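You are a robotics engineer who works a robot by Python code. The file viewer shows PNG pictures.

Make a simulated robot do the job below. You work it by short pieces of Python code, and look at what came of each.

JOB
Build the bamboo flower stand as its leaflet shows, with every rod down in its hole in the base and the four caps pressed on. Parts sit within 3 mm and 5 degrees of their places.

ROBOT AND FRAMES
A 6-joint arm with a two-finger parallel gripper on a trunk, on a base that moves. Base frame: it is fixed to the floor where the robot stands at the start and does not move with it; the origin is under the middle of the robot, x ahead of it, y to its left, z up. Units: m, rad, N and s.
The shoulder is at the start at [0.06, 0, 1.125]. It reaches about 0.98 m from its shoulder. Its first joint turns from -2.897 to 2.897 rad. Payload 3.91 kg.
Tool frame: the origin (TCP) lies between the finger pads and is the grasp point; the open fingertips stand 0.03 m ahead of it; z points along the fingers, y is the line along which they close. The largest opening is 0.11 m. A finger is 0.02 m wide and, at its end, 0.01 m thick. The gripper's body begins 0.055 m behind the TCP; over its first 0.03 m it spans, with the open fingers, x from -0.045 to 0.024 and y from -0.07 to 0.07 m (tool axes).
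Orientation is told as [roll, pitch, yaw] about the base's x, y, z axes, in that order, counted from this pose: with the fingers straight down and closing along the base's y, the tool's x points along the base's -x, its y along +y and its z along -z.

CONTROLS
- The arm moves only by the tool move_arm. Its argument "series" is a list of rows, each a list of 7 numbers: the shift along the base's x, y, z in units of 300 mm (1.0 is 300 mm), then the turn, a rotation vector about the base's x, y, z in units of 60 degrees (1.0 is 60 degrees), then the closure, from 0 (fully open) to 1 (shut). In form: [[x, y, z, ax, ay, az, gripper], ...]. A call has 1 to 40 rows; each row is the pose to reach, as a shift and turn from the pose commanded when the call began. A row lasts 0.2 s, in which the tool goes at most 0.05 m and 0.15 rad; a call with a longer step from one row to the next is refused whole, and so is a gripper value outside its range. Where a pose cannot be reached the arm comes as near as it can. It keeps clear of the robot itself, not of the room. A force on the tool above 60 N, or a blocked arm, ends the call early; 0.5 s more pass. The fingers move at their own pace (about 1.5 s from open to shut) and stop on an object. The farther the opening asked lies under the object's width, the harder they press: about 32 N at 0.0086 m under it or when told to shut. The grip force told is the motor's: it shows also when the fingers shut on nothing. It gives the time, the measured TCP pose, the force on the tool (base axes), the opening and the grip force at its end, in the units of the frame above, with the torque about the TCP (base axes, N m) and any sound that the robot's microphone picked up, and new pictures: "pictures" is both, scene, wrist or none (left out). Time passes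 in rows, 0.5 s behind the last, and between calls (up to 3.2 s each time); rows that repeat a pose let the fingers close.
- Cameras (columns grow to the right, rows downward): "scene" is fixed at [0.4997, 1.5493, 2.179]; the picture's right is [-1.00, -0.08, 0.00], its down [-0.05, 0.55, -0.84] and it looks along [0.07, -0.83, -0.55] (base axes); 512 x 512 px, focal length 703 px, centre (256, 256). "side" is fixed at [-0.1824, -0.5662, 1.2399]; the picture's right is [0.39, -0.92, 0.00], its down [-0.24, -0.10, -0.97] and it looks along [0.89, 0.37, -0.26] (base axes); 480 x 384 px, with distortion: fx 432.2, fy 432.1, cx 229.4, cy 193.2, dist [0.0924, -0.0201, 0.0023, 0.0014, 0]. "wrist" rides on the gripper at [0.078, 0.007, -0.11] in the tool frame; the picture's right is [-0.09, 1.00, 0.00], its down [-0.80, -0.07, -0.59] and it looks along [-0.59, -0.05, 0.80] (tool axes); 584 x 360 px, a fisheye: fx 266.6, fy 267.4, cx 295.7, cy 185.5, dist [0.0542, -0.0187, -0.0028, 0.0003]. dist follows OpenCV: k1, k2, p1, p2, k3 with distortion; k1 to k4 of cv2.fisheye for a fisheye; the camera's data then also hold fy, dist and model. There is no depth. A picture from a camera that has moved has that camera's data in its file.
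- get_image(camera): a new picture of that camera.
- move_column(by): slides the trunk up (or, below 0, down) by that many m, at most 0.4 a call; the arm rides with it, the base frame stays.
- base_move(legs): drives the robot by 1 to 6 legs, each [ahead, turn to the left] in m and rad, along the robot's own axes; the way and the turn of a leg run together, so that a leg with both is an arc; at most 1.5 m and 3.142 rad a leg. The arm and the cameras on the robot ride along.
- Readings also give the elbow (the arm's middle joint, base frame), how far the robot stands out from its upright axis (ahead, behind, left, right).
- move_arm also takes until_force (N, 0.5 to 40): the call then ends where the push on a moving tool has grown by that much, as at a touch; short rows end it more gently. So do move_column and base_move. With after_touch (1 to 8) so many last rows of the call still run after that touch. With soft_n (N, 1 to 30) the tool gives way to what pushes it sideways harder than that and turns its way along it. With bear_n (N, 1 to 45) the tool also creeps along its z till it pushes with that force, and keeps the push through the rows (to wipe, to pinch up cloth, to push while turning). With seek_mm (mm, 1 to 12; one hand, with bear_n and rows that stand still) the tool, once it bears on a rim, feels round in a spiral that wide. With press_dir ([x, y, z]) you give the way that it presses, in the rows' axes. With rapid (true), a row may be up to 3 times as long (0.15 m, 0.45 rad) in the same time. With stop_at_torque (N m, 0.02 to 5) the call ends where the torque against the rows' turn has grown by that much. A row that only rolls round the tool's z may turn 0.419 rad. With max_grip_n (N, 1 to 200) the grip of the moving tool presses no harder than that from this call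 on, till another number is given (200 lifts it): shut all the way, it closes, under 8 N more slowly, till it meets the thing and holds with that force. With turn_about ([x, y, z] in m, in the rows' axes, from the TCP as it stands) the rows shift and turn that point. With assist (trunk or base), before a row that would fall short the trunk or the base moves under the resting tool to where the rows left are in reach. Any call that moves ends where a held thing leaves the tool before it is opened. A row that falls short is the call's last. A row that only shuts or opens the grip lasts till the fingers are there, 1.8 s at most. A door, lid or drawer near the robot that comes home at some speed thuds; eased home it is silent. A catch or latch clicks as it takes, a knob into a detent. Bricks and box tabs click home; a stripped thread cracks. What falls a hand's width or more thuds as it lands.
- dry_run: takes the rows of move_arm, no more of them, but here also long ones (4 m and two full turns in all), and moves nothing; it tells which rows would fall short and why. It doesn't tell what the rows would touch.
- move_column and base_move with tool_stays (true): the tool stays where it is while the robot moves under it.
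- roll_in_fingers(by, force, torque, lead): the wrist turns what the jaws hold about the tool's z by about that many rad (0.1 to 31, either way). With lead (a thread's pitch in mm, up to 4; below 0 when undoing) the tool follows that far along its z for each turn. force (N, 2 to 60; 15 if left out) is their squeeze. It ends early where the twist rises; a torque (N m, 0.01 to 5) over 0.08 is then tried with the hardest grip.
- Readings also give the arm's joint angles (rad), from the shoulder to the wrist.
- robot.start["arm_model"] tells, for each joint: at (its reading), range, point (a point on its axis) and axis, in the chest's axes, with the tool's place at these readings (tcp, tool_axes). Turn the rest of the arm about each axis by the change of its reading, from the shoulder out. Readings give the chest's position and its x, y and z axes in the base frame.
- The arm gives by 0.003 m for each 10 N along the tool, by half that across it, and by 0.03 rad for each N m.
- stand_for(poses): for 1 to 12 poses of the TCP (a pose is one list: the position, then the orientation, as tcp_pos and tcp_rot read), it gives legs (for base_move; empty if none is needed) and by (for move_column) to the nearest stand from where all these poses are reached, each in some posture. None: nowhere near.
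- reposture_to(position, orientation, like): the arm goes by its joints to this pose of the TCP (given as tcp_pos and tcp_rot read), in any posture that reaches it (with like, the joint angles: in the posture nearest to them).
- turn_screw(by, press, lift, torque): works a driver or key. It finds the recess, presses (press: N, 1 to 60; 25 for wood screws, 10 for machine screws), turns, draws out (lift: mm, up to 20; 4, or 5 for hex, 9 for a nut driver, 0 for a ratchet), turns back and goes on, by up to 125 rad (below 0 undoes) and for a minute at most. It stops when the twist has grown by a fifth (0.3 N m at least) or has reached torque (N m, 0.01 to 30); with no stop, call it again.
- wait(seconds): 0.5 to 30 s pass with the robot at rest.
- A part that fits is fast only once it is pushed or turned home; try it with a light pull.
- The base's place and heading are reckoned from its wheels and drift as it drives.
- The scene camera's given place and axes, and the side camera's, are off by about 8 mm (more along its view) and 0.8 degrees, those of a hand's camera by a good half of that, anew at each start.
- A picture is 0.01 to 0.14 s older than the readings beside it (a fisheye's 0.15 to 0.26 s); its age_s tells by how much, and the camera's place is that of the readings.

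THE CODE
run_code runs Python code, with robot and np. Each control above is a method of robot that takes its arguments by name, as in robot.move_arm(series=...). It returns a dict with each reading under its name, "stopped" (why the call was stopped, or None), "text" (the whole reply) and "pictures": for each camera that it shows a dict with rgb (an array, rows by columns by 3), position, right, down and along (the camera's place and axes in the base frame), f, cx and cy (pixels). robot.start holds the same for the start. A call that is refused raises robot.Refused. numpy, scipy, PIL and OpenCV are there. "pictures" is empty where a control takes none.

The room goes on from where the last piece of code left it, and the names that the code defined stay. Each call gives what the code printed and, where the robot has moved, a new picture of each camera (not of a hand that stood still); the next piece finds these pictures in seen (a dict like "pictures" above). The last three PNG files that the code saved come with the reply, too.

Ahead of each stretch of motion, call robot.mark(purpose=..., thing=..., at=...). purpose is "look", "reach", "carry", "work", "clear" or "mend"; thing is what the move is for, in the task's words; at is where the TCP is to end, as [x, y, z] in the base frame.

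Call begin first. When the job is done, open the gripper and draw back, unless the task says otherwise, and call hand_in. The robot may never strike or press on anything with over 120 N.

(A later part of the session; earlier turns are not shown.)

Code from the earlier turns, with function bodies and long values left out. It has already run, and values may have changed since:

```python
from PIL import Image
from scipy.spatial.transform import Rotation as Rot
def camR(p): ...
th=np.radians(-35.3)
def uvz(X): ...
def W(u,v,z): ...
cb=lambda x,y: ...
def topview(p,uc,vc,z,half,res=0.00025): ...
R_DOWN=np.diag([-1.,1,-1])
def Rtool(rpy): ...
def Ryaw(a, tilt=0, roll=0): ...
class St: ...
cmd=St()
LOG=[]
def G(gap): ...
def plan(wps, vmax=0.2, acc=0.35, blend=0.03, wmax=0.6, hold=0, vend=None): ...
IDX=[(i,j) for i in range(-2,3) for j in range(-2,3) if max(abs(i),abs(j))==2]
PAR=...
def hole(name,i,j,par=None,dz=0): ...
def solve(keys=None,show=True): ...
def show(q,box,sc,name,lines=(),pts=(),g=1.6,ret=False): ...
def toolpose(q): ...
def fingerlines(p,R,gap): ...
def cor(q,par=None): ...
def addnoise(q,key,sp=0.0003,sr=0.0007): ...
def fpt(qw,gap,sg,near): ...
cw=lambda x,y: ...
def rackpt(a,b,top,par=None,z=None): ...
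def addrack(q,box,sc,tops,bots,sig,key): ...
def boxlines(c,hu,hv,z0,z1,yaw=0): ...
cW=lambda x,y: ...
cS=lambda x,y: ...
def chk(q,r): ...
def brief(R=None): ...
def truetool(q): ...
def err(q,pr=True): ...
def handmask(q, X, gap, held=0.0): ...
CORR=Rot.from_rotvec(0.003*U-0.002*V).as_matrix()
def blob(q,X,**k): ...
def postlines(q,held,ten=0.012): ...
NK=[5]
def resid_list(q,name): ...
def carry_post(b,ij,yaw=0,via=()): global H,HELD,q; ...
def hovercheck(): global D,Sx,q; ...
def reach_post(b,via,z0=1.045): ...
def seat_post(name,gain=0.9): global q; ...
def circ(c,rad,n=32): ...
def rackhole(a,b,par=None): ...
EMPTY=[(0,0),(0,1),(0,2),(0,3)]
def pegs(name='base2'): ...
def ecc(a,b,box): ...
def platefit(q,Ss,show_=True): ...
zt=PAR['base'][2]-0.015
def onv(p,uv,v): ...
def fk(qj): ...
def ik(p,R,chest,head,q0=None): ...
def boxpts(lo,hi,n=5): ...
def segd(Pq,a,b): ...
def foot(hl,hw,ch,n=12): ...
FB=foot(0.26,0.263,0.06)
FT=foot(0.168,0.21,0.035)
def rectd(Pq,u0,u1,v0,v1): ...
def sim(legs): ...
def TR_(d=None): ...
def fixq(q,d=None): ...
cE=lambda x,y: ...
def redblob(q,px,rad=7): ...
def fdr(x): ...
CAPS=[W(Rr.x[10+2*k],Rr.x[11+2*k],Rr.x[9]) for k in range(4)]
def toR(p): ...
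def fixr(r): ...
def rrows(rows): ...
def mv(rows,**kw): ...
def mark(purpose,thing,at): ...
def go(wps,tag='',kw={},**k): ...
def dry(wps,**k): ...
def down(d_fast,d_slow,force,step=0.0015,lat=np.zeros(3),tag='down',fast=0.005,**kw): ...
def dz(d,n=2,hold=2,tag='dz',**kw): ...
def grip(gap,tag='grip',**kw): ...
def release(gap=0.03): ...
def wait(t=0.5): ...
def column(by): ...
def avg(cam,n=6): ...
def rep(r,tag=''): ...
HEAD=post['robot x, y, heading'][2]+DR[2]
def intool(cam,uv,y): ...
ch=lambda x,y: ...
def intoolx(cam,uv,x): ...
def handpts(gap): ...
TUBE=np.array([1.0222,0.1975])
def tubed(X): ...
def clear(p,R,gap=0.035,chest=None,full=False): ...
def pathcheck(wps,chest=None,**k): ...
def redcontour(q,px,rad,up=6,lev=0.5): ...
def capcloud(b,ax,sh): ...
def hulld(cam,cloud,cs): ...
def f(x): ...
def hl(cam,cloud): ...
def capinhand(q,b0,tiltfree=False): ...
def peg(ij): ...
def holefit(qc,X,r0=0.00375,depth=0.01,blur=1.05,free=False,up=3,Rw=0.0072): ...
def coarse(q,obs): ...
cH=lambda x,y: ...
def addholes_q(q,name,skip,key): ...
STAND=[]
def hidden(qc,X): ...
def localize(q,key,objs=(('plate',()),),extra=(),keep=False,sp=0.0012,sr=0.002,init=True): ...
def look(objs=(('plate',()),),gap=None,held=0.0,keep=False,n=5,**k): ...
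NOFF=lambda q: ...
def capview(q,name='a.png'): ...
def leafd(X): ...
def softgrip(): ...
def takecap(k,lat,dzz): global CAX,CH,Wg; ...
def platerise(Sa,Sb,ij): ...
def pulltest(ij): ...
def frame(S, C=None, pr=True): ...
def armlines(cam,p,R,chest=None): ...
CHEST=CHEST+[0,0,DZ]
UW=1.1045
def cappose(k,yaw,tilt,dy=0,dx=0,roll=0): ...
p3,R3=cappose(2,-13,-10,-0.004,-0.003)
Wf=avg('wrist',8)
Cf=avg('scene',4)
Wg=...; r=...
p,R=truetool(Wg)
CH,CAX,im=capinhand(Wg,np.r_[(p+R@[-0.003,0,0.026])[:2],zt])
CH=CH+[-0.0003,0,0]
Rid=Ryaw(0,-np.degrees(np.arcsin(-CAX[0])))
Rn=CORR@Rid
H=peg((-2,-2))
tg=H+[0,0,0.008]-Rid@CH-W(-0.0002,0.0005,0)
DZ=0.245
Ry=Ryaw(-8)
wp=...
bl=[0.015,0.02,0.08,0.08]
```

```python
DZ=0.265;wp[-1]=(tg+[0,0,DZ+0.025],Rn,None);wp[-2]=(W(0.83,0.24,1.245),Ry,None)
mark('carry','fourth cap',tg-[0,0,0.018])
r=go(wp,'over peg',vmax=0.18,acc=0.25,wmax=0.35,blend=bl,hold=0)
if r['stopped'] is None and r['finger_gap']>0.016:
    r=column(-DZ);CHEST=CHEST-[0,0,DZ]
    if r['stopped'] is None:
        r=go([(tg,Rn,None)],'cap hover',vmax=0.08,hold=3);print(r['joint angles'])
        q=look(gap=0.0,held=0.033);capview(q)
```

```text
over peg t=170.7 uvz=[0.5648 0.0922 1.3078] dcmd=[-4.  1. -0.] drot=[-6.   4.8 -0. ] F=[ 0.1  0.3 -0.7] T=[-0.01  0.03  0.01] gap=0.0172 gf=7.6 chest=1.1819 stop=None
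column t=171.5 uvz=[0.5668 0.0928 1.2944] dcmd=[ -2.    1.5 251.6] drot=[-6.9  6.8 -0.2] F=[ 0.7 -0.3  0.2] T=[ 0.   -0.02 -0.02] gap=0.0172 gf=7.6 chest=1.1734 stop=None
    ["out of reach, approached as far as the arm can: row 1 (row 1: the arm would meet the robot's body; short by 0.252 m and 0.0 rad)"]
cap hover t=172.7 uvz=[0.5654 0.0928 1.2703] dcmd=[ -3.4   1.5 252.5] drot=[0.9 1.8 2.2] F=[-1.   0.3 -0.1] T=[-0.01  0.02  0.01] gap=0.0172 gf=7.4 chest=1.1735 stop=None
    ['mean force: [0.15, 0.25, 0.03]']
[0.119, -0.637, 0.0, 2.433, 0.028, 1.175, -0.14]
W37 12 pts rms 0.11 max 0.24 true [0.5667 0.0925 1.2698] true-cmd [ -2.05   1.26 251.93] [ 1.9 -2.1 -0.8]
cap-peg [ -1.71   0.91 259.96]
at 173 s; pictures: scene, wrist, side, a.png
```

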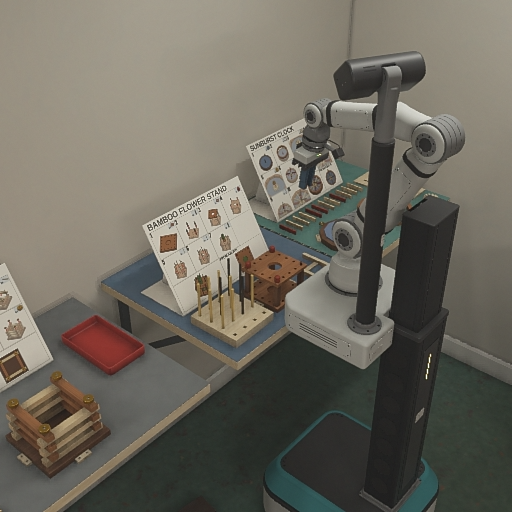

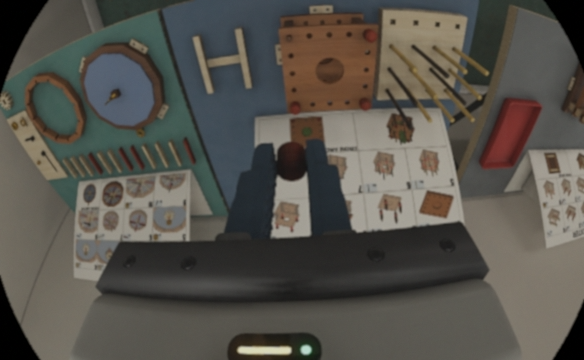

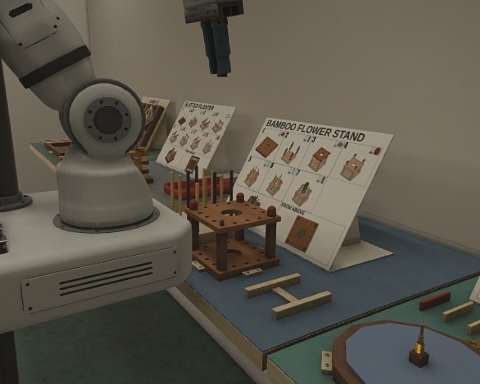

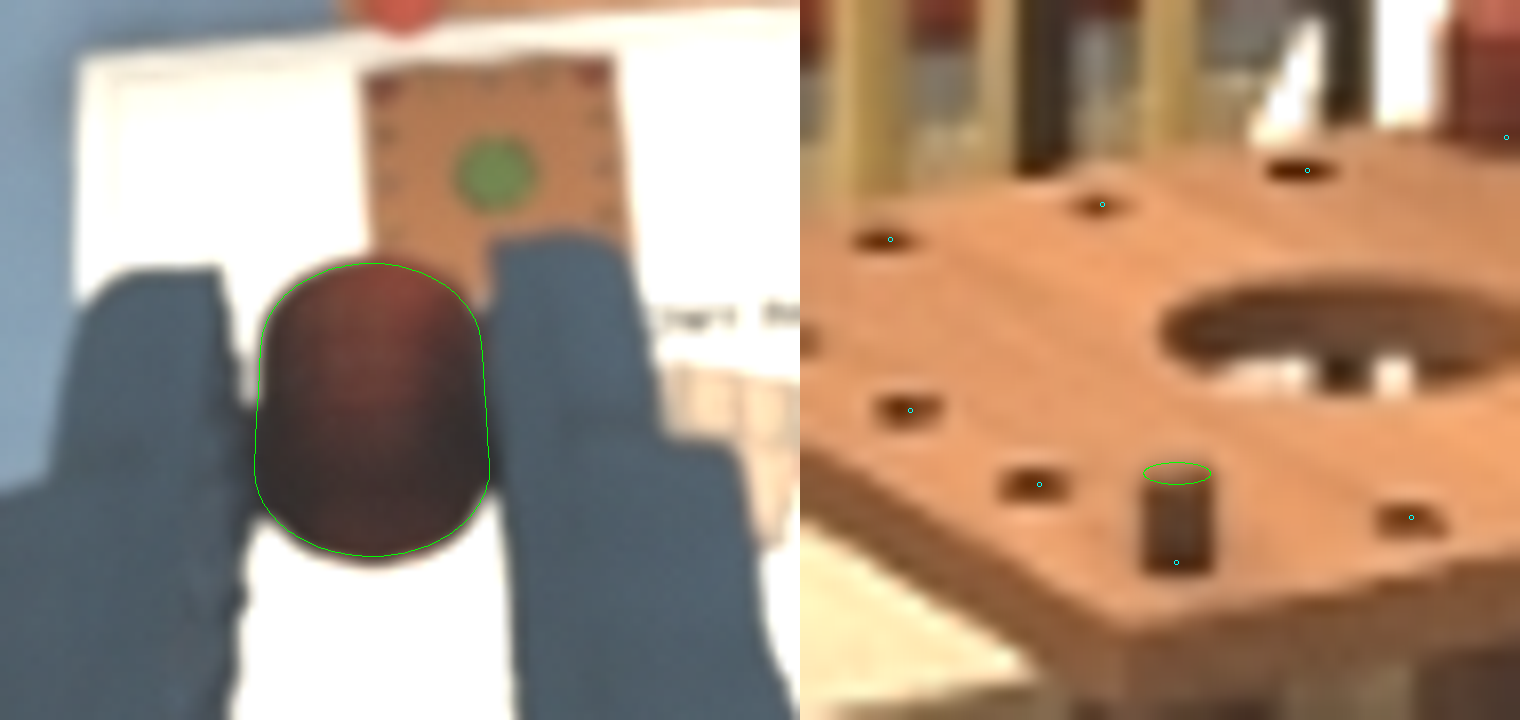

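```python
r=LOG[-1]['r'];print(r['text']);CHEST=r['chest'].copy();p,R=truetool(q)
cmd.p=p+W(0.0005,-0.0005,0.0003);cmd.R=Rn.copy()
def pose(p,R):
    Rz,_=TR_();return [float(x) for x in np.r_[toR(p),Rot.from_matrix(Rz.T@R@R_DOWN).as_euler('xyz')]]
def sf(ps):
    o=robot.stand_for(poses=ps);print({k:v for k,v in o.items() if k not in('pictures',)} if o else o)
capP=[pose(tg-[0,0,0.02],Rn),pose(tg+[0,0,0.03],Rn)]
rodP=[pose(np.r_[hole('plate',*k)[:2],z],Ryaw(0)) for k in ((-2,-1),(-2,0),(-2,1)) for z in (1.0,1.13)]+[pose(np.r_[rackhole(3,3)[:2],1.0],Ryaw(0)),pose(np.r_[rackhole(1,0)[:2],1.0],Ryaw(0))]
tubeP=[pose(W(*TUBE,1.02),Ryaw(0)),pose(W(*TUBE,1.31),Ryaw(0))]
sf(capP);sf(rodP);sf(capP+rodP);sf(tubeP);sf(capP+rodP+tubeP)
```

```text
t: 172.7
tcp_pos: [0.5103, -0.2539, 1.2703]
tcp_rot: [0.004, -0.172, -0.631]
contact_force: [-0.6, 0.8, -0.1]
mean force: [0.15, 0.25, 0.03]
wrist_torque: [0.0, 0.02, 0.01]
finger_gap: 0.0172
grasp_force: 7.4
joint angles: [0.119, -0.637, 0.0, 2.433, 0.028, 1.175, -0.14]
elbow: [0.2131, 0.0189, 1.517]
trunk travel left (down, up): [-0.596, 0.014]
robot x, y, heading: [0.3169, -0.0858, -0.643]
stands out: [0.29, 0.26, 0.263, 0.263]
chest position: [0.3163, -0.0869, 1.1735]
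chest axes: [[0.7993, -0.6009, 0.0001], [0.6009, 0.7993, 0.0], [0.0, 0.0, 1.0]]
{'stopped': None, 'text': 'legs: [[0.0, 0.464], [-0.1677, 0.0], [0.0, -0.464]]\nby: 0.0', 'legs': [[0.0, 0.464], [-0.1677, 0.0], [0.0, -0.464]], 'by': 0.0}
{'stopped': None, 'text': 'legs: [[0.0, 0.785], [-0.1061, 0.0], [0.0, -0.785]]\nby: 0.0', 'legs': [[0.0, 0.785], [-0.1061, 0.0], [0.0, -0.785]], 'by': 0.0}
{'stopped': None, 'text': 'legs: [[0.0, 0.464], [-0.1677, 0.0], [0.0, -0.464]]\nby: 0.0', 'legs': [[0.0, 0.464], [-0.1677, 0.0], [0.0, -0.464]], 'by': 0.0}
{'stopped': None, 'text': 'legs: [[0.0, -1.107], [0.1677, 0.0], [0.0, 1.368]]\nby: 0.0', 'legs': [[0.0, -1.107], [0.1677, 0.0], [0.0, 1.368]], 'by': 0.0}
{'stopped': None, 'text': 'legs: [[0.0, -1.107], [0.3354, 0.0], [0.0, 0.845]]\nby: 0.0', 'legs': [[0.0, -1.107], [0.3354, 0.0], [0.0, 0.845]], 'by': 0.0}
at 173 s; pictures: scene, wrist, side
```

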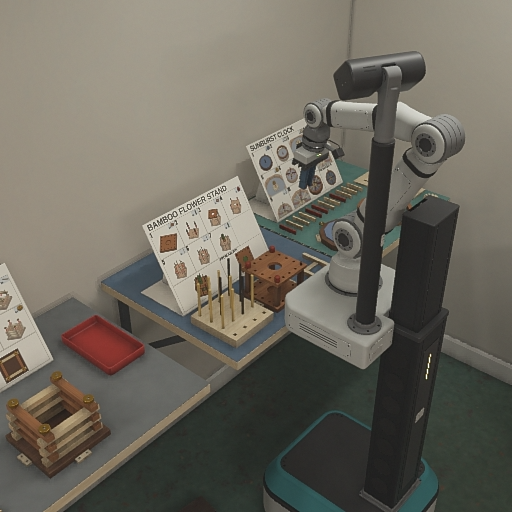

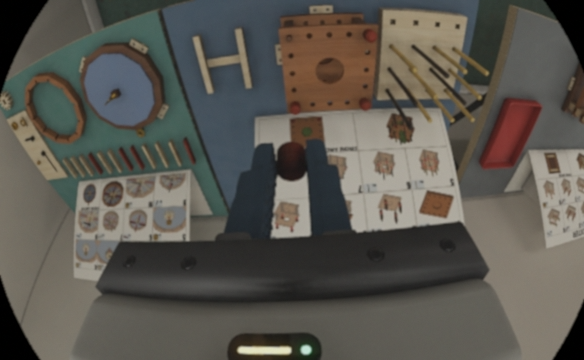

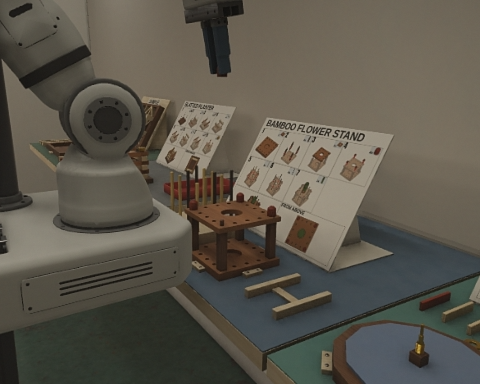

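```python
def dry1(p,R):
    row=np.r_[(p-cmd.p)/0.3,Rot.from_matrix(R@cmd.R.T).as_rotvec()/np.radians(60),G(cmd.gap)];print(uvz(p)[0],robot.dry_run(series=rrows([row]))['text'])
dry1(np.r_[hole('plate',-2,-1)[:2],1.0],Ryaw(0));dry1(np.r_[hole('plate',-2,0)[:2],1.0],Ryaw(0));dry1(tg-[0,0,0.02],Rn)
def sim(legs,x0,h0):
    x=np.array(x0,float);h=h0;out=[]
    for d,a in legs:
        for k in range(40):
            h+=a/80;x=x+d/40*np.array([np.cos(h),np.sin(h)]);h+=a/80;Rm=np.array([[np.cos(h),-np.sin(h)],[np.sin(h),np.cos(h)]])
            B=x+FB@Rm.T;T=x+FT@Rm.T;out.append((rectd(B,-0.2,0.057,0.355,0.72).min(),rectd(B,0.124,0.31,0.434,0.73).min(),0.509-T[:,0].max()))
    return x,np.degrees(h),np.min(out,0),out[0],out[-1]
x0=uvz(CHEST)[0,:2];h0=HEAD-th
for legs in ([[-0.10,0.316],[-0.05,0]],[[-0.08,0.33],[-0.07,0.03]],[[-0.14,0.42]],[[-0.07,0.3],[-0.07,0.1]],[[-0.06,0.3],[-0.08,0.1]]): print(legs,sim(legs,x0,h0))
```

```text
[0.5762 0.121  1.    ] would fall short: row 1 (row 1: joint 3 at its end (1 is at the shoulder); short by 0.207 m and 0.14 rad; the last pose is in reach with the trunk moved by -0.2 m; with assist the robot looks for a place from which the rows are in reach)
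[0.5764 0.15   1.    ] would fall short: row 1 (row 1: joint 3 at its end (1 is at the shoulder); short by 0.211 m and 0.14 rad; the last pose is in reach with the trunk moved by -0.2 m; with assist the robot looks for a place from which the rows are in reach)
[0.5688 0.0913 0.9978] would fall short: row 1 (row 1: joint 3 at its end (1 is at the shoulder); short by 0.216 m and 0.0 rad; no clear posture reaches the last pose from here; it does with the base -0.1 m ahead and 0.0 to the left and the trunk moved by -0.15; with assist the robot looks for a place from which the rows are in reach)
[[-0.1, 0.316], [-0.05, 0]] (array([0.164 , 0.0831]), np.float64(17.502771234933025), array([0.    , 0.0277, 0.0328]), (np.float64(0.021119724014488785), np.float64(0.0577110698817942), np.float64(0.032835863516937125)), (np.float64(0.028635549371907418), np.float64(0.03988767549514877), np.float64(0.13212885422742032)))
[[-0.08, 0.33], [-0.07, 0.03]] (array([0.1654, 0.0776]), np.float64(20.023785533508672), array([0.0029, 0.0274, 0.0324]), (np.float64(0.02148477277049598), np.float64(0.057776479200959296), np.float64(0.0323969826822923)), (np.float64(0.03478829999237291), np.float64(0.04083899673998598), np.float64(0.12583492251645395)))
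[[-0.14, 0.42]] (array([0.174 , 0.0853]), np.float64(23.461532304293534), array([0.    , 0.0255, 0.0343]), (np.float64(0.020446009673234386), np.float64(0.05816871979240973), np.float64(0.03429029220356872)), (np.float64(0.031516651399686325), np.float64(0.02784587722581572), np.float64(0.11122730191730124)))
[[-0.07, 0.3], [-0.07, 0.1]] (array([0.1752, 0.0798]), np.float64(22.315616714031794), array([0.0025, 0.0267, 0.032 ]), (np.float64(0.021672693505585847), np.float64(0.05764508631344967), np.float64(0.032016067080795574)), (np.float64(0.036456777807228606), np.float64(0.034941665526570964), np.float64(0.11196499594206022)))
[[-0.06, 0.3], [-0.08, 0.1]] (array([0.1756, 0.0779]), np.float64(22.315616714031794), array([0.0042, 0.0276, 0.0318]), (np.float64(0.021841116767453827), np.float64(0.05764677855395839), np.float64(0.03176607280821708)), (np.float64(0.03843046798862986), np.float64(0.03688516940583181), np.float64(0.11152453430785719)))
at 173 s; pictures: scene, wrist, side
```

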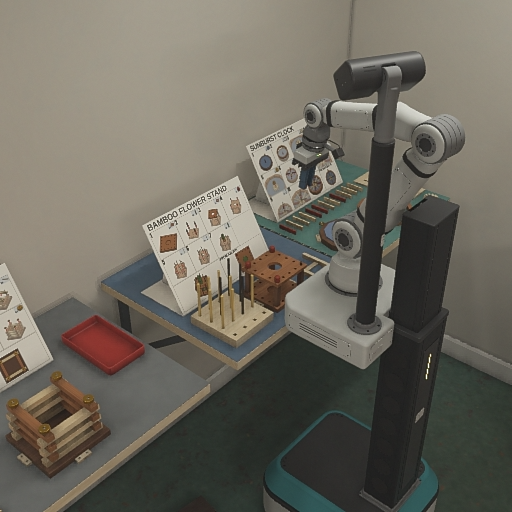

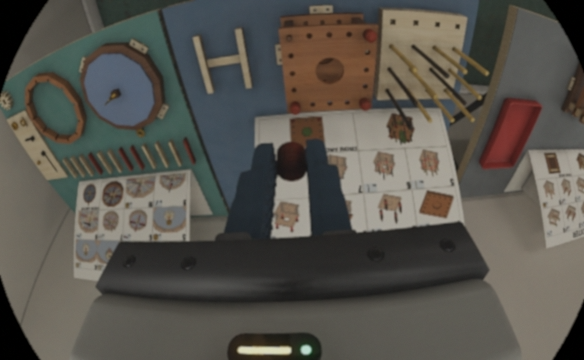

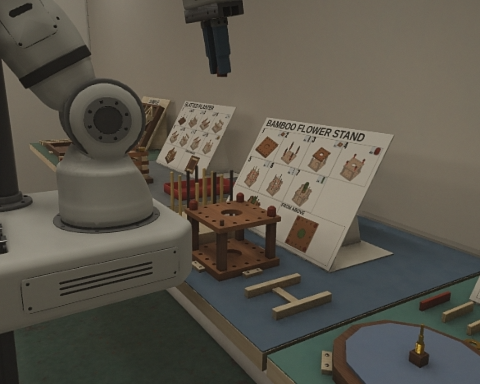

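```python
Rid=Ryaw(100,-np.degrees(np.arcsin(-CAX[0])));Rn=CORR@Rid;tg=H+[0,0,0.008]-Rid@CH-W(-0.001,0.0008,0)
DZ=0.215;ch2=CHEST-[0,0,DZ]
for z in (-0.02,0.025): print(clear(tg+[0,0,z],Rn,chest=ch2,full=True))
for k in ((-2,-1),(-2,0)):
    for z in (1.01,1.07,1.13): print(k,z,clear(np.r_[hole('plate',*k)[:2],z],Ryaw(0),chest=ch2,full=True)[1])
wp=[(tg+[0,0,DZ+0.025],Rn,None)];dry(wp,vmax=0.2,wmax=0.7)
mark('carry','fourth cap',tg-[0,0,0.018])
def column(by):
    z0=LOG[-1]['r']['chest position'][2];r=fixr(robot.move_column(by=float(by)));d=r['chest position'][2]-z0;ok=abs(d-by)<0.004 and 'out of reach' not in r['text']
    cmd.p=cmd.p+[0,0,by if ok else d];rep(r,'column');global CHEST;CHEST=r['chest'].copy();return ok
r=go(wp,'turn',vmax=0.2,wmax=0.7,hold=0);print(r['joint angles'])
if r['stopped'] is None and 'out of reach' not in r['text'] and column(-DZ):
    r=go([(tg,Rn,None)],'cap hover',vmax=0.08,hold=3);print(r['joint angles'])
    q=look(gap=0.0,held=0.033);capview(q)
```

```text
(array([  0., 288., 190., 459., 376.]), array([ 0.28, -0.4 ,  0.  ,  2.46,  0.17,  1.16, -2.11]))
(array([  0., 310., 212., 459., 381.]), array([ 0.28, -0.44,  0.  ,  2.36,  0.16,  1.3 , -2.08]))
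(-2, -1) 1.01 [-0.05 -0.47  0.    2.46  0.    1.15  0.04]
(-2, -1) 1.07 [-0.05 -0.51  0.    2.32  0.    1.33  0.04]
(-2, -1) 1.13 [-0.05 -0.52  0.    2.16  0.    1.5   0.04]
(-2, 0) 1.01 [-0.19 -0.46  0.    2.46  0.    1.14  0.18]
(-2, 0) 1.07 [-0.19 -0.5   0.    2.31  0.    1.33  0.18]
(-2, 0) 1.13 [-0.19 -0.51  0.    2.16  0.    1.49  0.18]
17 every row is in reach
turn t=176.5 uvz=[0.5775 0.0841 1.2571] dcmd=[-0.9  0.1 -0.7] drot=[-2.2 -6.9  0.6] F=[-0.4  0.7  0. ] T=[ 0.02 -0.04  0.01] gap=0.0172 gf=7.9 chest=1.1735 stop=None
[0.279, -0.447, 0.0, 2.367, 0.162, 1.297, -2.089]
column t=179.5 uvz=[0.5787 0.0851 1.0427] dcmd=[ 0.4  1.1 -0.1] drot=[-2.4 -5.9 -0.2] F=[-0.7  0.5 -0.1] T=[0.   0.06 0.02] gap=0.0172 gf=7.7 chest=0.9562 stop=None
cap hover t=180.8 uvz=[0.5781 0.0843 1.0176] dcmd=[-0.3  0.3 -0.2] drot=[-2.4 -5.9 -0.2] F=[-0.2  1.  -0.1] T=[-0.02 -0.   -0.05] gap=0.0172 gf=7.3 chest=0.9559 stop=None
    ['mean force: [0.0, 0.19, -0.05]']
[0.278, -0.429, 0.0, 2.421, 0.168, 1.225, -2.098]
W38 6 pts rms 0.06 max 0.14 true [0.5794 0.085  1.0179] true-cmd [1.07 0.97 0.09] [-0.7 -4.2 -2.1]
cap-peg [2.29 0.25 8.1 ]
at 181 s; pictures: scene, wrist, side, a.png
```

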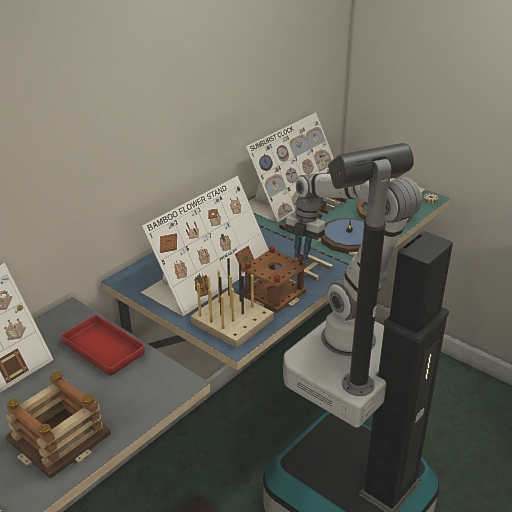

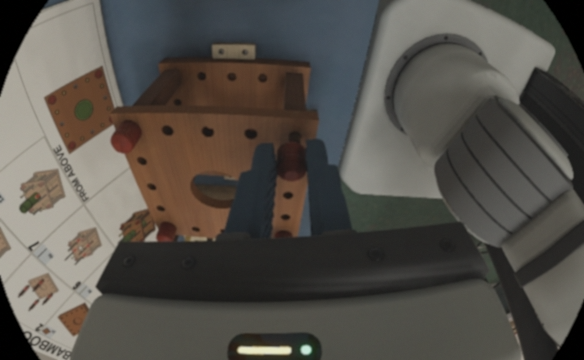

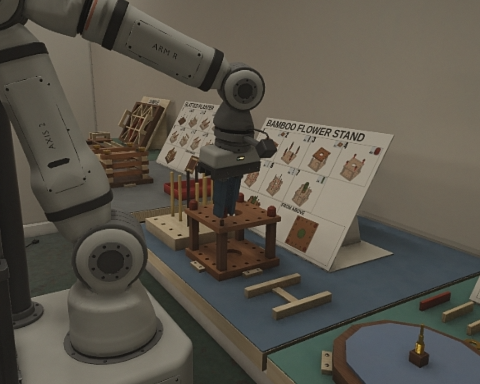

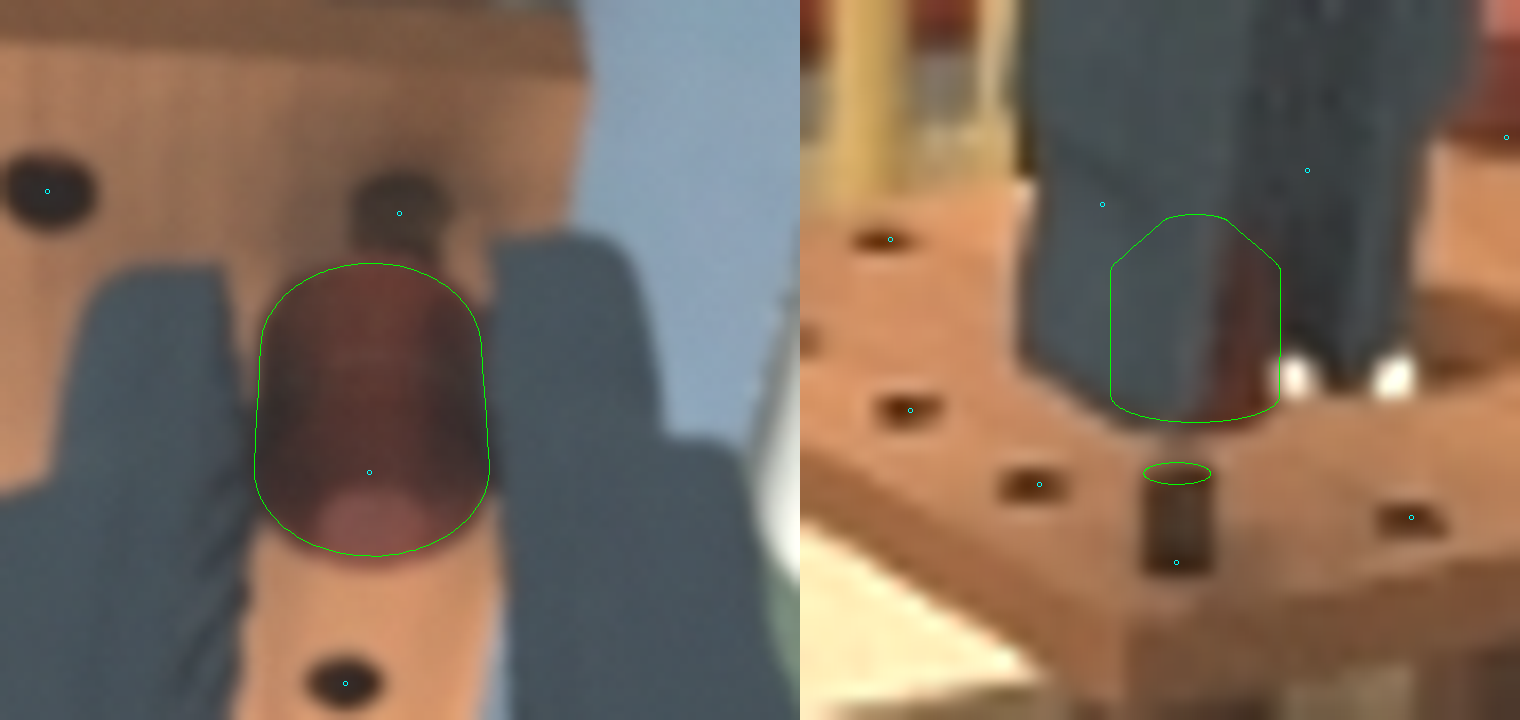

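```python
mark('work','fourth cap',cmd.p-[0,0,0.018])
r=down(0.005,0.017,6,lat=W(-0.0022,-0.0005,0),step=0.0015,fast=0.0017);snap='snap' in r['text']
q=look(gap=0.0,held=0.033);capview(q)
if snap: pulltest((-2,-2))
```

```text
down t=183.9 uvz=[0.5768 0.0833 1.0013] dcmd=[ 0.7 -0.2  0. ] drot=[-1.9 -2.8  0.3] F=[-0.3  0.5 -0.6] T=[-0.    0.02  0.  ] gap=0.0172 gf=7.6 chest=0.9558 stop=stopped in row 13: the force on the tool changed by as much as was asked; the commanded pose now lies on the row's line, as far along as the tool got
    ['heard: snap']
W39 5 pts rms 0.07 max 0.2 true [0.5776 0.0837 1.0014] true-cmd [1.47 0.19 0.08] [-2.  -1.6 -2.6]
cap-peg [ 0.42 -1.07 -8.45]
pull t=184.8 uvz=[0.5757 0.0833 1.0018] dcmd=[-0.4 -0.2 -2.3] drot=[-1.2 -6.7 -1.4] F=[-0.7 -0.8 -1.2] T=[ 0.02 -0.01 -0.02] gap=0.0171 gf=8.0 chest=0.9559 stop=None
    ['mean force: [0.45, 0.32, -0.76]']
plate rise mm [((-2, 0), 1.6), ((-2, 1), 1.0), ((-1, 2), 1.1), ((0, -2), 1.8), ((1, -2), 2.0), ((2, 0), 1.3)] cap in fingers (array([ 0.04, -0.02], dtype=float32), 0.996)
down t=186.2 uvz=[0.5763 0.0825 1.0004] dcmd=[ 0.1 -1.   0. ] drot=[ 0.7 -6.3 -1.4] F=[ 0.7 -0.1  0.8] T=[ 0.02 -0.01  0.01] gap=0.0171 gf=8.2 chest=0.9559 stop=stopped in row 4: the force on the tool changed by as much as was asked; the commanded pose now lies on the row's line, as far along as the tool got
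at 186 s; pictures: scene, wrist, side, a.png, b.png
```

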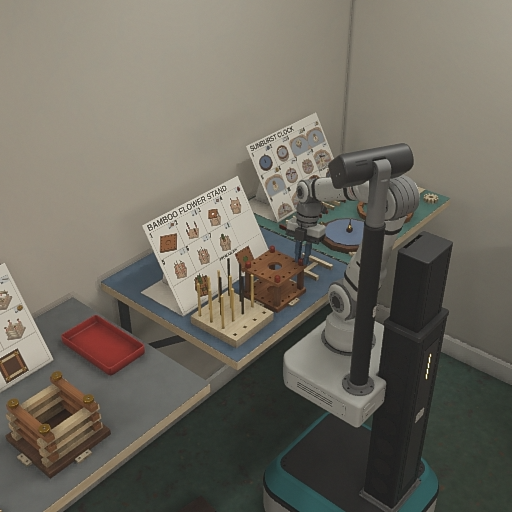

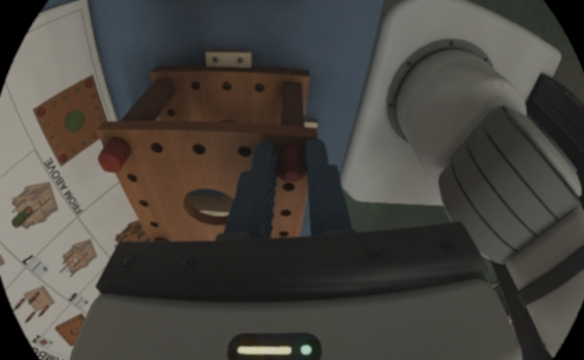

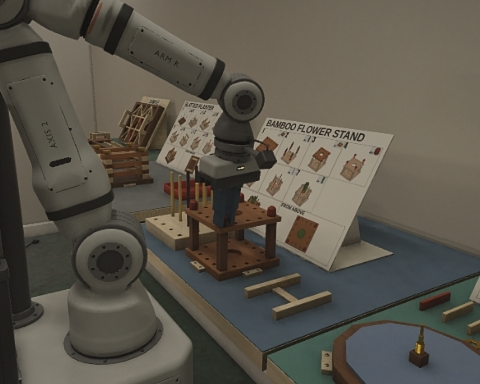

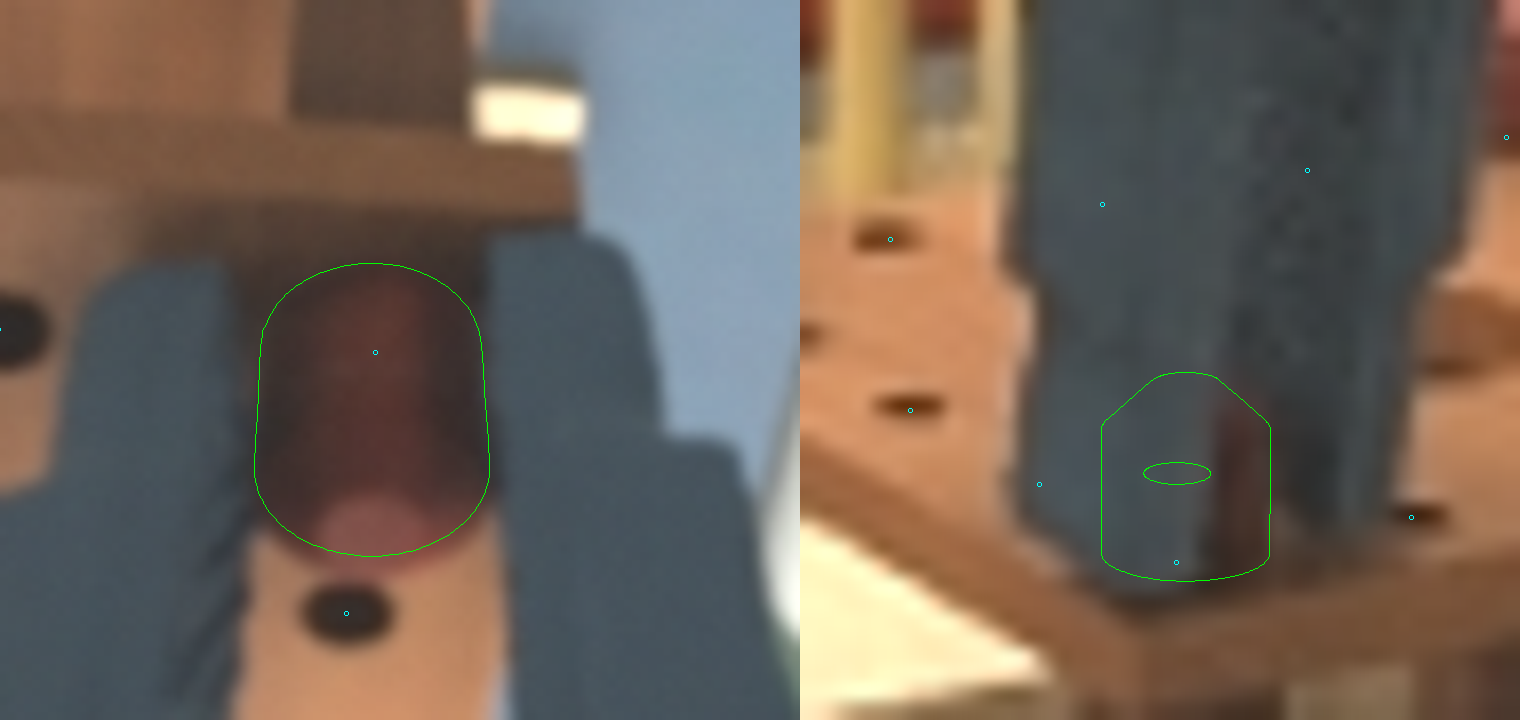

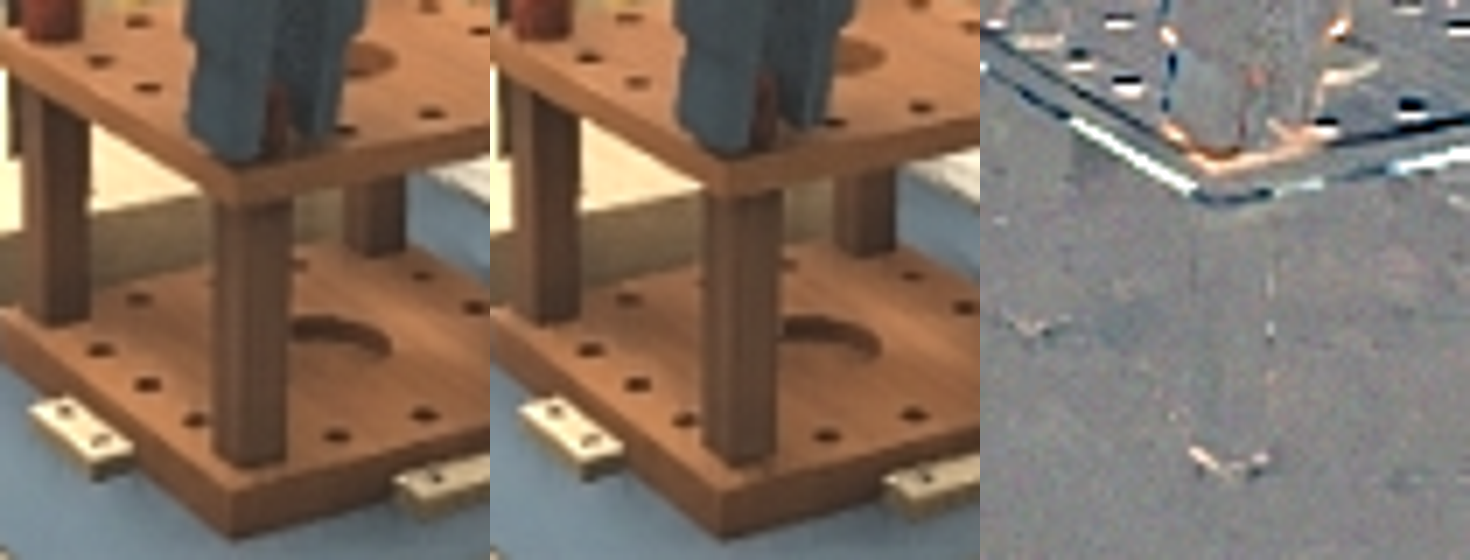

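```python
mark('clear','fourth cap',cmd.p+[0,0,0.05]);release(0.03);STAND.append((hole('plate',-2,-2),0.02,0.009))
E=W(0.0003,0.0004,0.0);RV=CORR@Ryaw(0)
X=rackpt(1,0,1);print(uvz(X));tg=X+[0,0,0.012]-E
mark('reach','first light rod',tg)
wp=[(cmd.p+[0,0,0.06],None,None),(np.r_[tg[:2],1.085],RV,0.022),(tg,RV,0.022)]
dry(wp,vmax=0.2,wmax=0.7,blend=[0.035,0.03])
r=go(wp,'at rod',vmax=0.2,wmax=0.7,blend=[0.035,0.03],hold=3)
def look(objs=(('plate',()),('rack',())),gap=None,held=0.0,keep=False,n=5,**k):
    NK[0]+=1;q=avg('wrist',n);q['gap']=gap if gap is not None else max(cmd.gap,0.006);q['held']=held
    addnoise(q,f'W{NK[0]}',0.0012,0.002);PAR[q['nk']]=NOFF(q);localize(q,f'W{NK[0]}',objs,keep=keep,init=False)
    return q
OFFW=W(0.001,0.0007,0)
Sx=avg('side',4);Cx=avg('scene',4);fr=frame(Sx,Cx)
q=look(gap=0.022)
def rodlines(cam,A,B,rad=0.0035):
    n=np.cross(B-A,A-cam['position']);n/=np.linalg.norm(n);return [[A+n*rad,B+n*rad],[A-n*rad,B-n*rad]]
qc=cor(q);L=[]
for a in (1,2,3):
    for b in range(4): L+=rodlines(qc,rackpt(a,b,0),rackpt(a,b,1))+[circ(rackpt(a,b,1),0.0035,12)]
show(qc,(100,0,500,250),3.6,'a.png',lines=L,pts=[hole('plate',*k) for k in IDX]+[rackhole(*k) for k in EMPTY],g=1.8)
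show(cor(Sx),(175,170,295,285),9,'b.png',pts=[hole(n,*k) for k in IDX for n in ('plate','base2')],g=2.0)
```

```text
release t=186.8 uvz=[0.5763 0.0825 1.0002] dcmd=[ 0.1 -1.  -0.2] drot=[ 0.7 -6.3 -1.4] F=[-0.2 -0.9  0.1] T=[ 0.01  0.02 -0.01] gap=0.0299 gf=0.0 chest=0.9559 stop=None
    ['mean force: [-0.01, 0.08, 0.07]']
[[0.6191 0.2736 1.003 ]]
22 would fall short: row 5, 6, 7, 8, 9, 10, 11, 12, 13, 14, 15, 16, 17, 18, 19, 20, 21, 22 (row 5: the arm would meet the robot's body; short by 0.007 m and 0.052 rad; another posture of the arm reaches the last pose; with assist the robot looks for a place from which the rows are in reach)
at rod t=188.3 uvz=[0.578  0.0946 1.0597] dcmd=[ -40.8 -178.6   44.7] drot=[ 135.  -124.4 1623.6] F=[-0.8  0.8 -0.5] T=[-0.   -0.01  0.04] gap=0.0304 gf=0.1 chest=0.9559 stop=None
    ["out of reach, approached as far as the arm can: row 5 (row 5: the arm would meet the robot's body; short by 0.009 m and 0.07 rad)"]
plate 19 shift [-0.43  0.17  2.25] rms 0.12
base2 7 shift [-0.03  0.02  3.58] rms 0.11
W40 8 pts rms 0.07 max 0.14 true [0.5795 0.096  1.0615] true-cmd [ -39.32 -177.15   46.49] [ 136.5 -122.9 1621.6]
at 188 s; pictures: scene, wrist, side, a.png, b.png
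```

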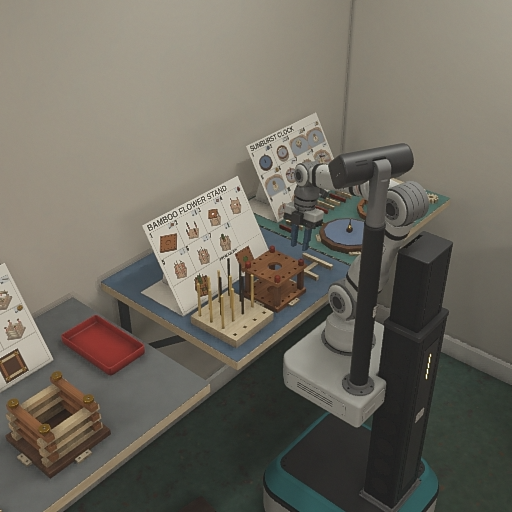

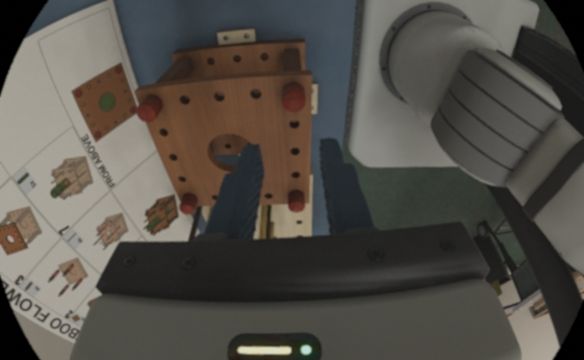

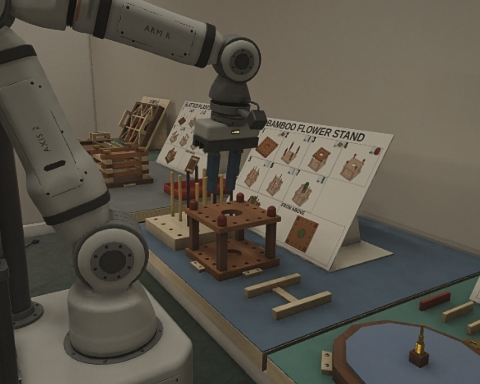

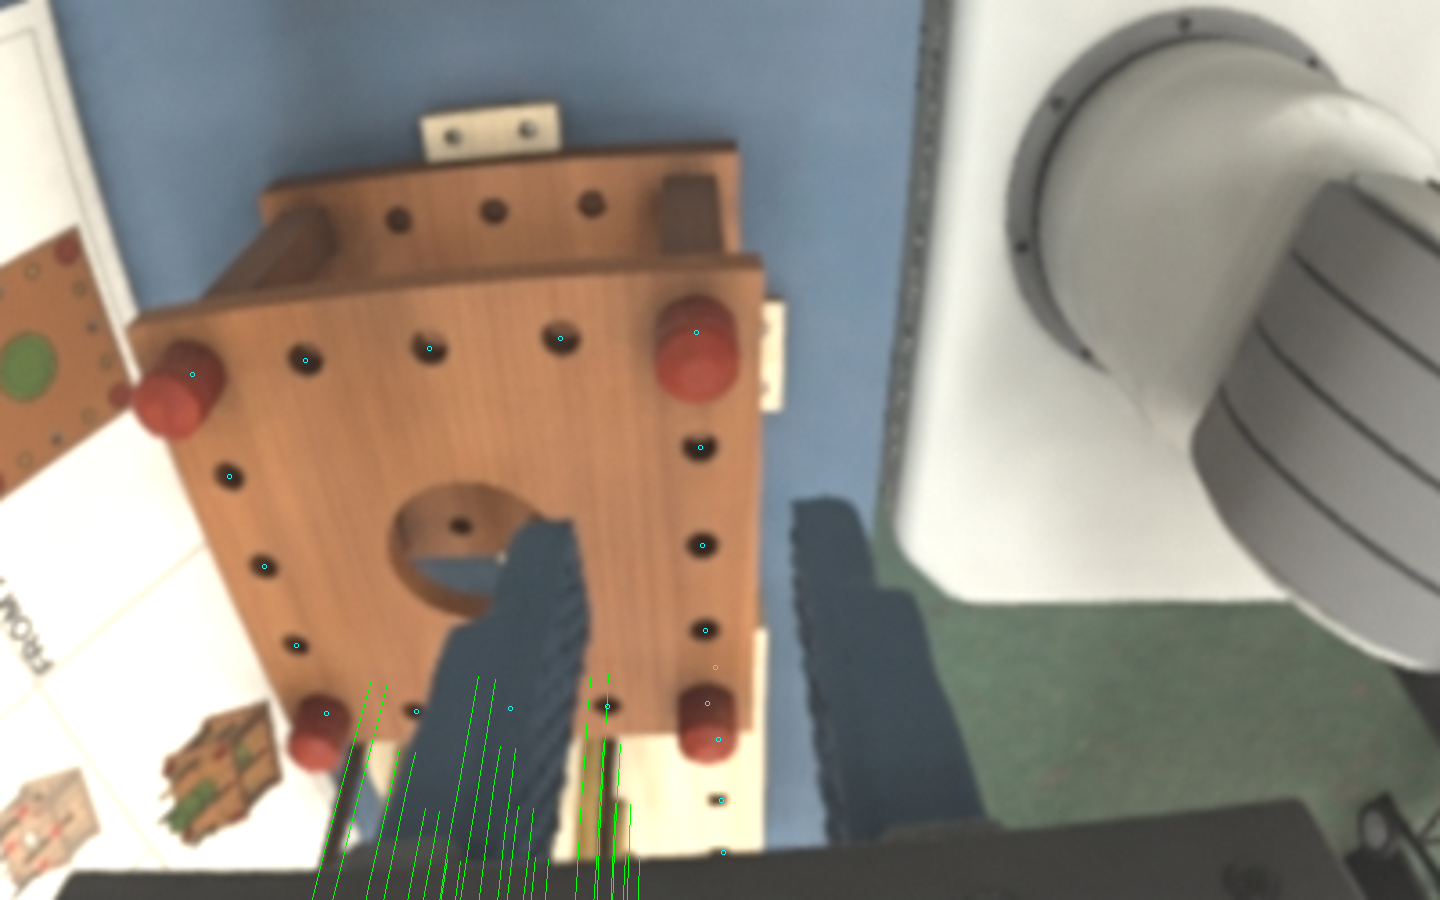

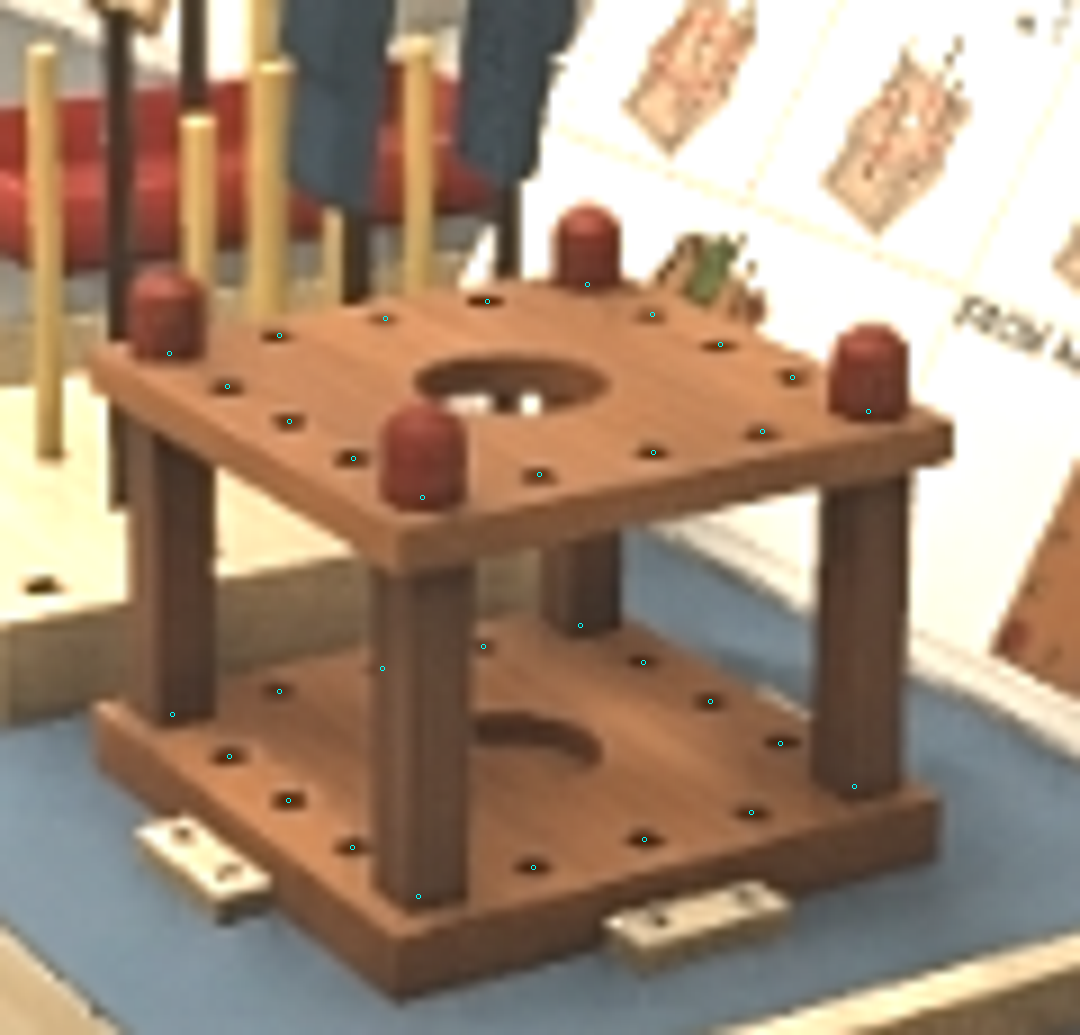

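```python
r=LOG[-1]['r'];print(r['joint angles'])
p,R=truetool(q);cmd.p=p-E;cmd.R=Rtool(r['tcp_rot']);cmd.gap=0.03
for n in ('plate','base2'): PAR[n]=PAR[n]+np.array([fr[n][0],fr[n][1],0,fr[n][2]])*[1,1,1,0.7]
print(PAR['plate'],PAR['base2'])
def dryrows(wps,**k):
    rows,_=plan(wps,**k);t=robot.dry_run(series=rrows(rows))['text'];return ('every row' in t),t
def drypath(ps):
    rows=[np.r_[(p-cmd.p)/0.3,Rot.from_matrix(R@cmd.R.T).as_rotvec()/np.radians(60),G(cmd.gap)] for p,R in ps];return robot.dry_run(series=rrows(rows))['text'][:150]
for tl in (8,12):
    Rt=Ryaw(0,tl)
    for k in ((-2,-1),(-2,0),(-2,1)):
        h=hole('plate',*k)[:2];print(tl,k,drypath([(W(0.63,0.11,1.08),Ryaw(80,0)),(W(0.63,0.15,1.1),Rt)]+[(np.r_[h,z],Rt) for z in (1.19,1.14,1.09,1.04,1.005)]),[clear(np.r_[h,z],Rt,full=True)[1][1] for z in (1.19,1.14,1.005)])
```

```text
[0.225, -0.476, 0.0, 2.327, 0.161, 1.347, -1.904]
[ 0.634   0.1496  0.9661 -0.0069] [ 0.6341  0.1495  0.8759 -0.006 ]
8 (-2, -1) every row is in reach [np.float64(-0.43), np.float64(-0.44), np.float64(-0.38)]
8 (-2, 0) every row is in reach [np.float64(-0.42), np.float64(-0.43), np.float64(-0.37)]
8 (-2, 1) every row is in reach [np.float64(-0.41), np.float64(-0.42), np.float64(-0.35)]
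12 (-2, -1) every row is in reach [np.float64(-0.4), np.float64(-0.41), np.float64(-0.33)]
12 (-2, 0) every row is in reach [np.float64(-0.39), np.float64(-0.4), np.float64(-0.33)]
12 (-2, 1) every row is in reach [np.float64(-0.37), np.float64(-0.38), np.float64(-0.31)]
at 188 s; pictures: scene, wrist, side
```

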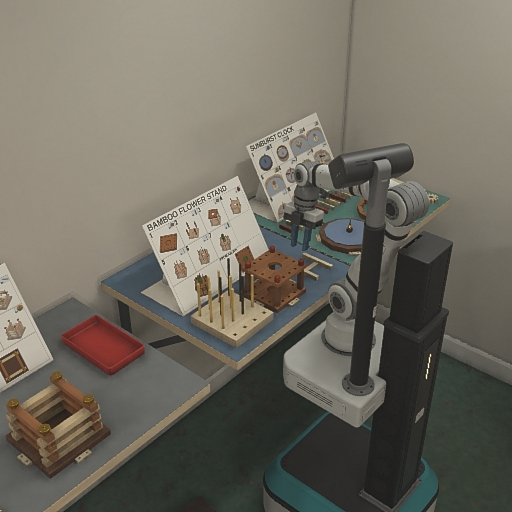

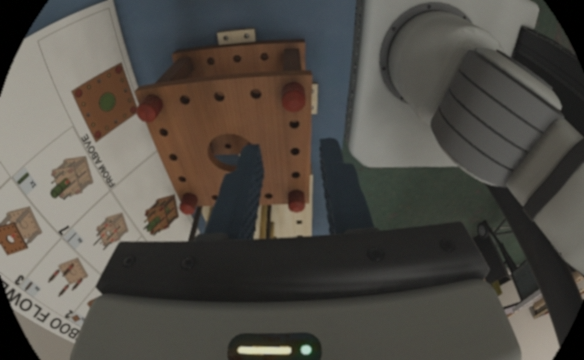

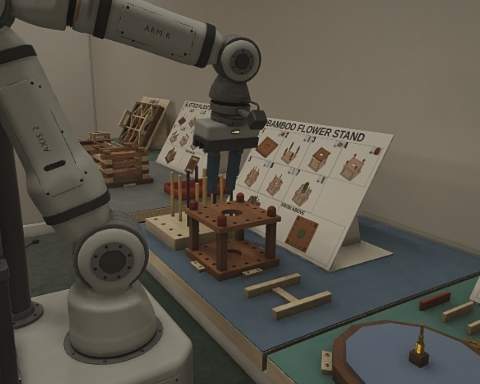

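```python
RID=Ryaw(0,10);RT=CORR@RID
def sgo(wps,tag='',kw={},**k):
    kk={a:b for a,b in k.items()};kk.setdefault('hold',2);ok,t=dryrows(wps,**kk)
    if not ok: raise RuntimeError(t)
    r=go(wps,tag,kw,**kk)
    if 'out of reach' in r['text'] or r['stopped']: raise RuntimeError(r['text'])
    return r
def rodgrasp(a,b): return rackpt(a,b,1)-[0,0,0.010]-RID@np.array([0,0,0.020])
tg=rodgrasp(1,0)-E
wp=[(W(0.635,0.17,1.085),Ryaw(55,2),None),(np.r_[tg[:2],1.085],RT,0.022),(tg+[0,0,0.028],RT,0.022)]
r=sgo(wp,'above rod',vmax=0.2,wmax=0.7,blend=[0.05,0.03],hold=3)
q=look(gap=0.022)
def rackview(q,name='a.png'):
    qc=cor(q);L=[]
    for a in (1,2,3):
        for b in range(4):
            if (a,b) not in EMPTY: L+=rodlines(qc,rackpt(a,b,0),rackpt(a,b,1))+[circ(rackpt(a,b,1),0.0035,12)]
    show(qc,(100,0,500,250),3.6,name,lines=L,pts=[hole('plate',*k) for k in IDX]+[rackhole(*k) for k in EMPTY],g=1.8)
rackview(q)
```

```text
above rod t=192.8 uvz=[0.6224 0.272  1.042 ] dcmd=[ 0.1 -1.2  1.3] drot=[-1.   0.5  2.1] F=[ 1.1  0.2 -0.5] T=[-0.   -0.01 -0.01] gap=0.0238 gf=0.1 chest=0.9559 stop=None
    ['mean force: [0.48, 0.16, -0.11]']
W41 14 pts rms 0.08 max 0.2 true [0.6236 0.2733 1.0426] true-cmd [1.29 0.1  1.88] [-0.9 -1.4  0.6]
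at 193 s; pictures: scene, wrist, side, a.png
```

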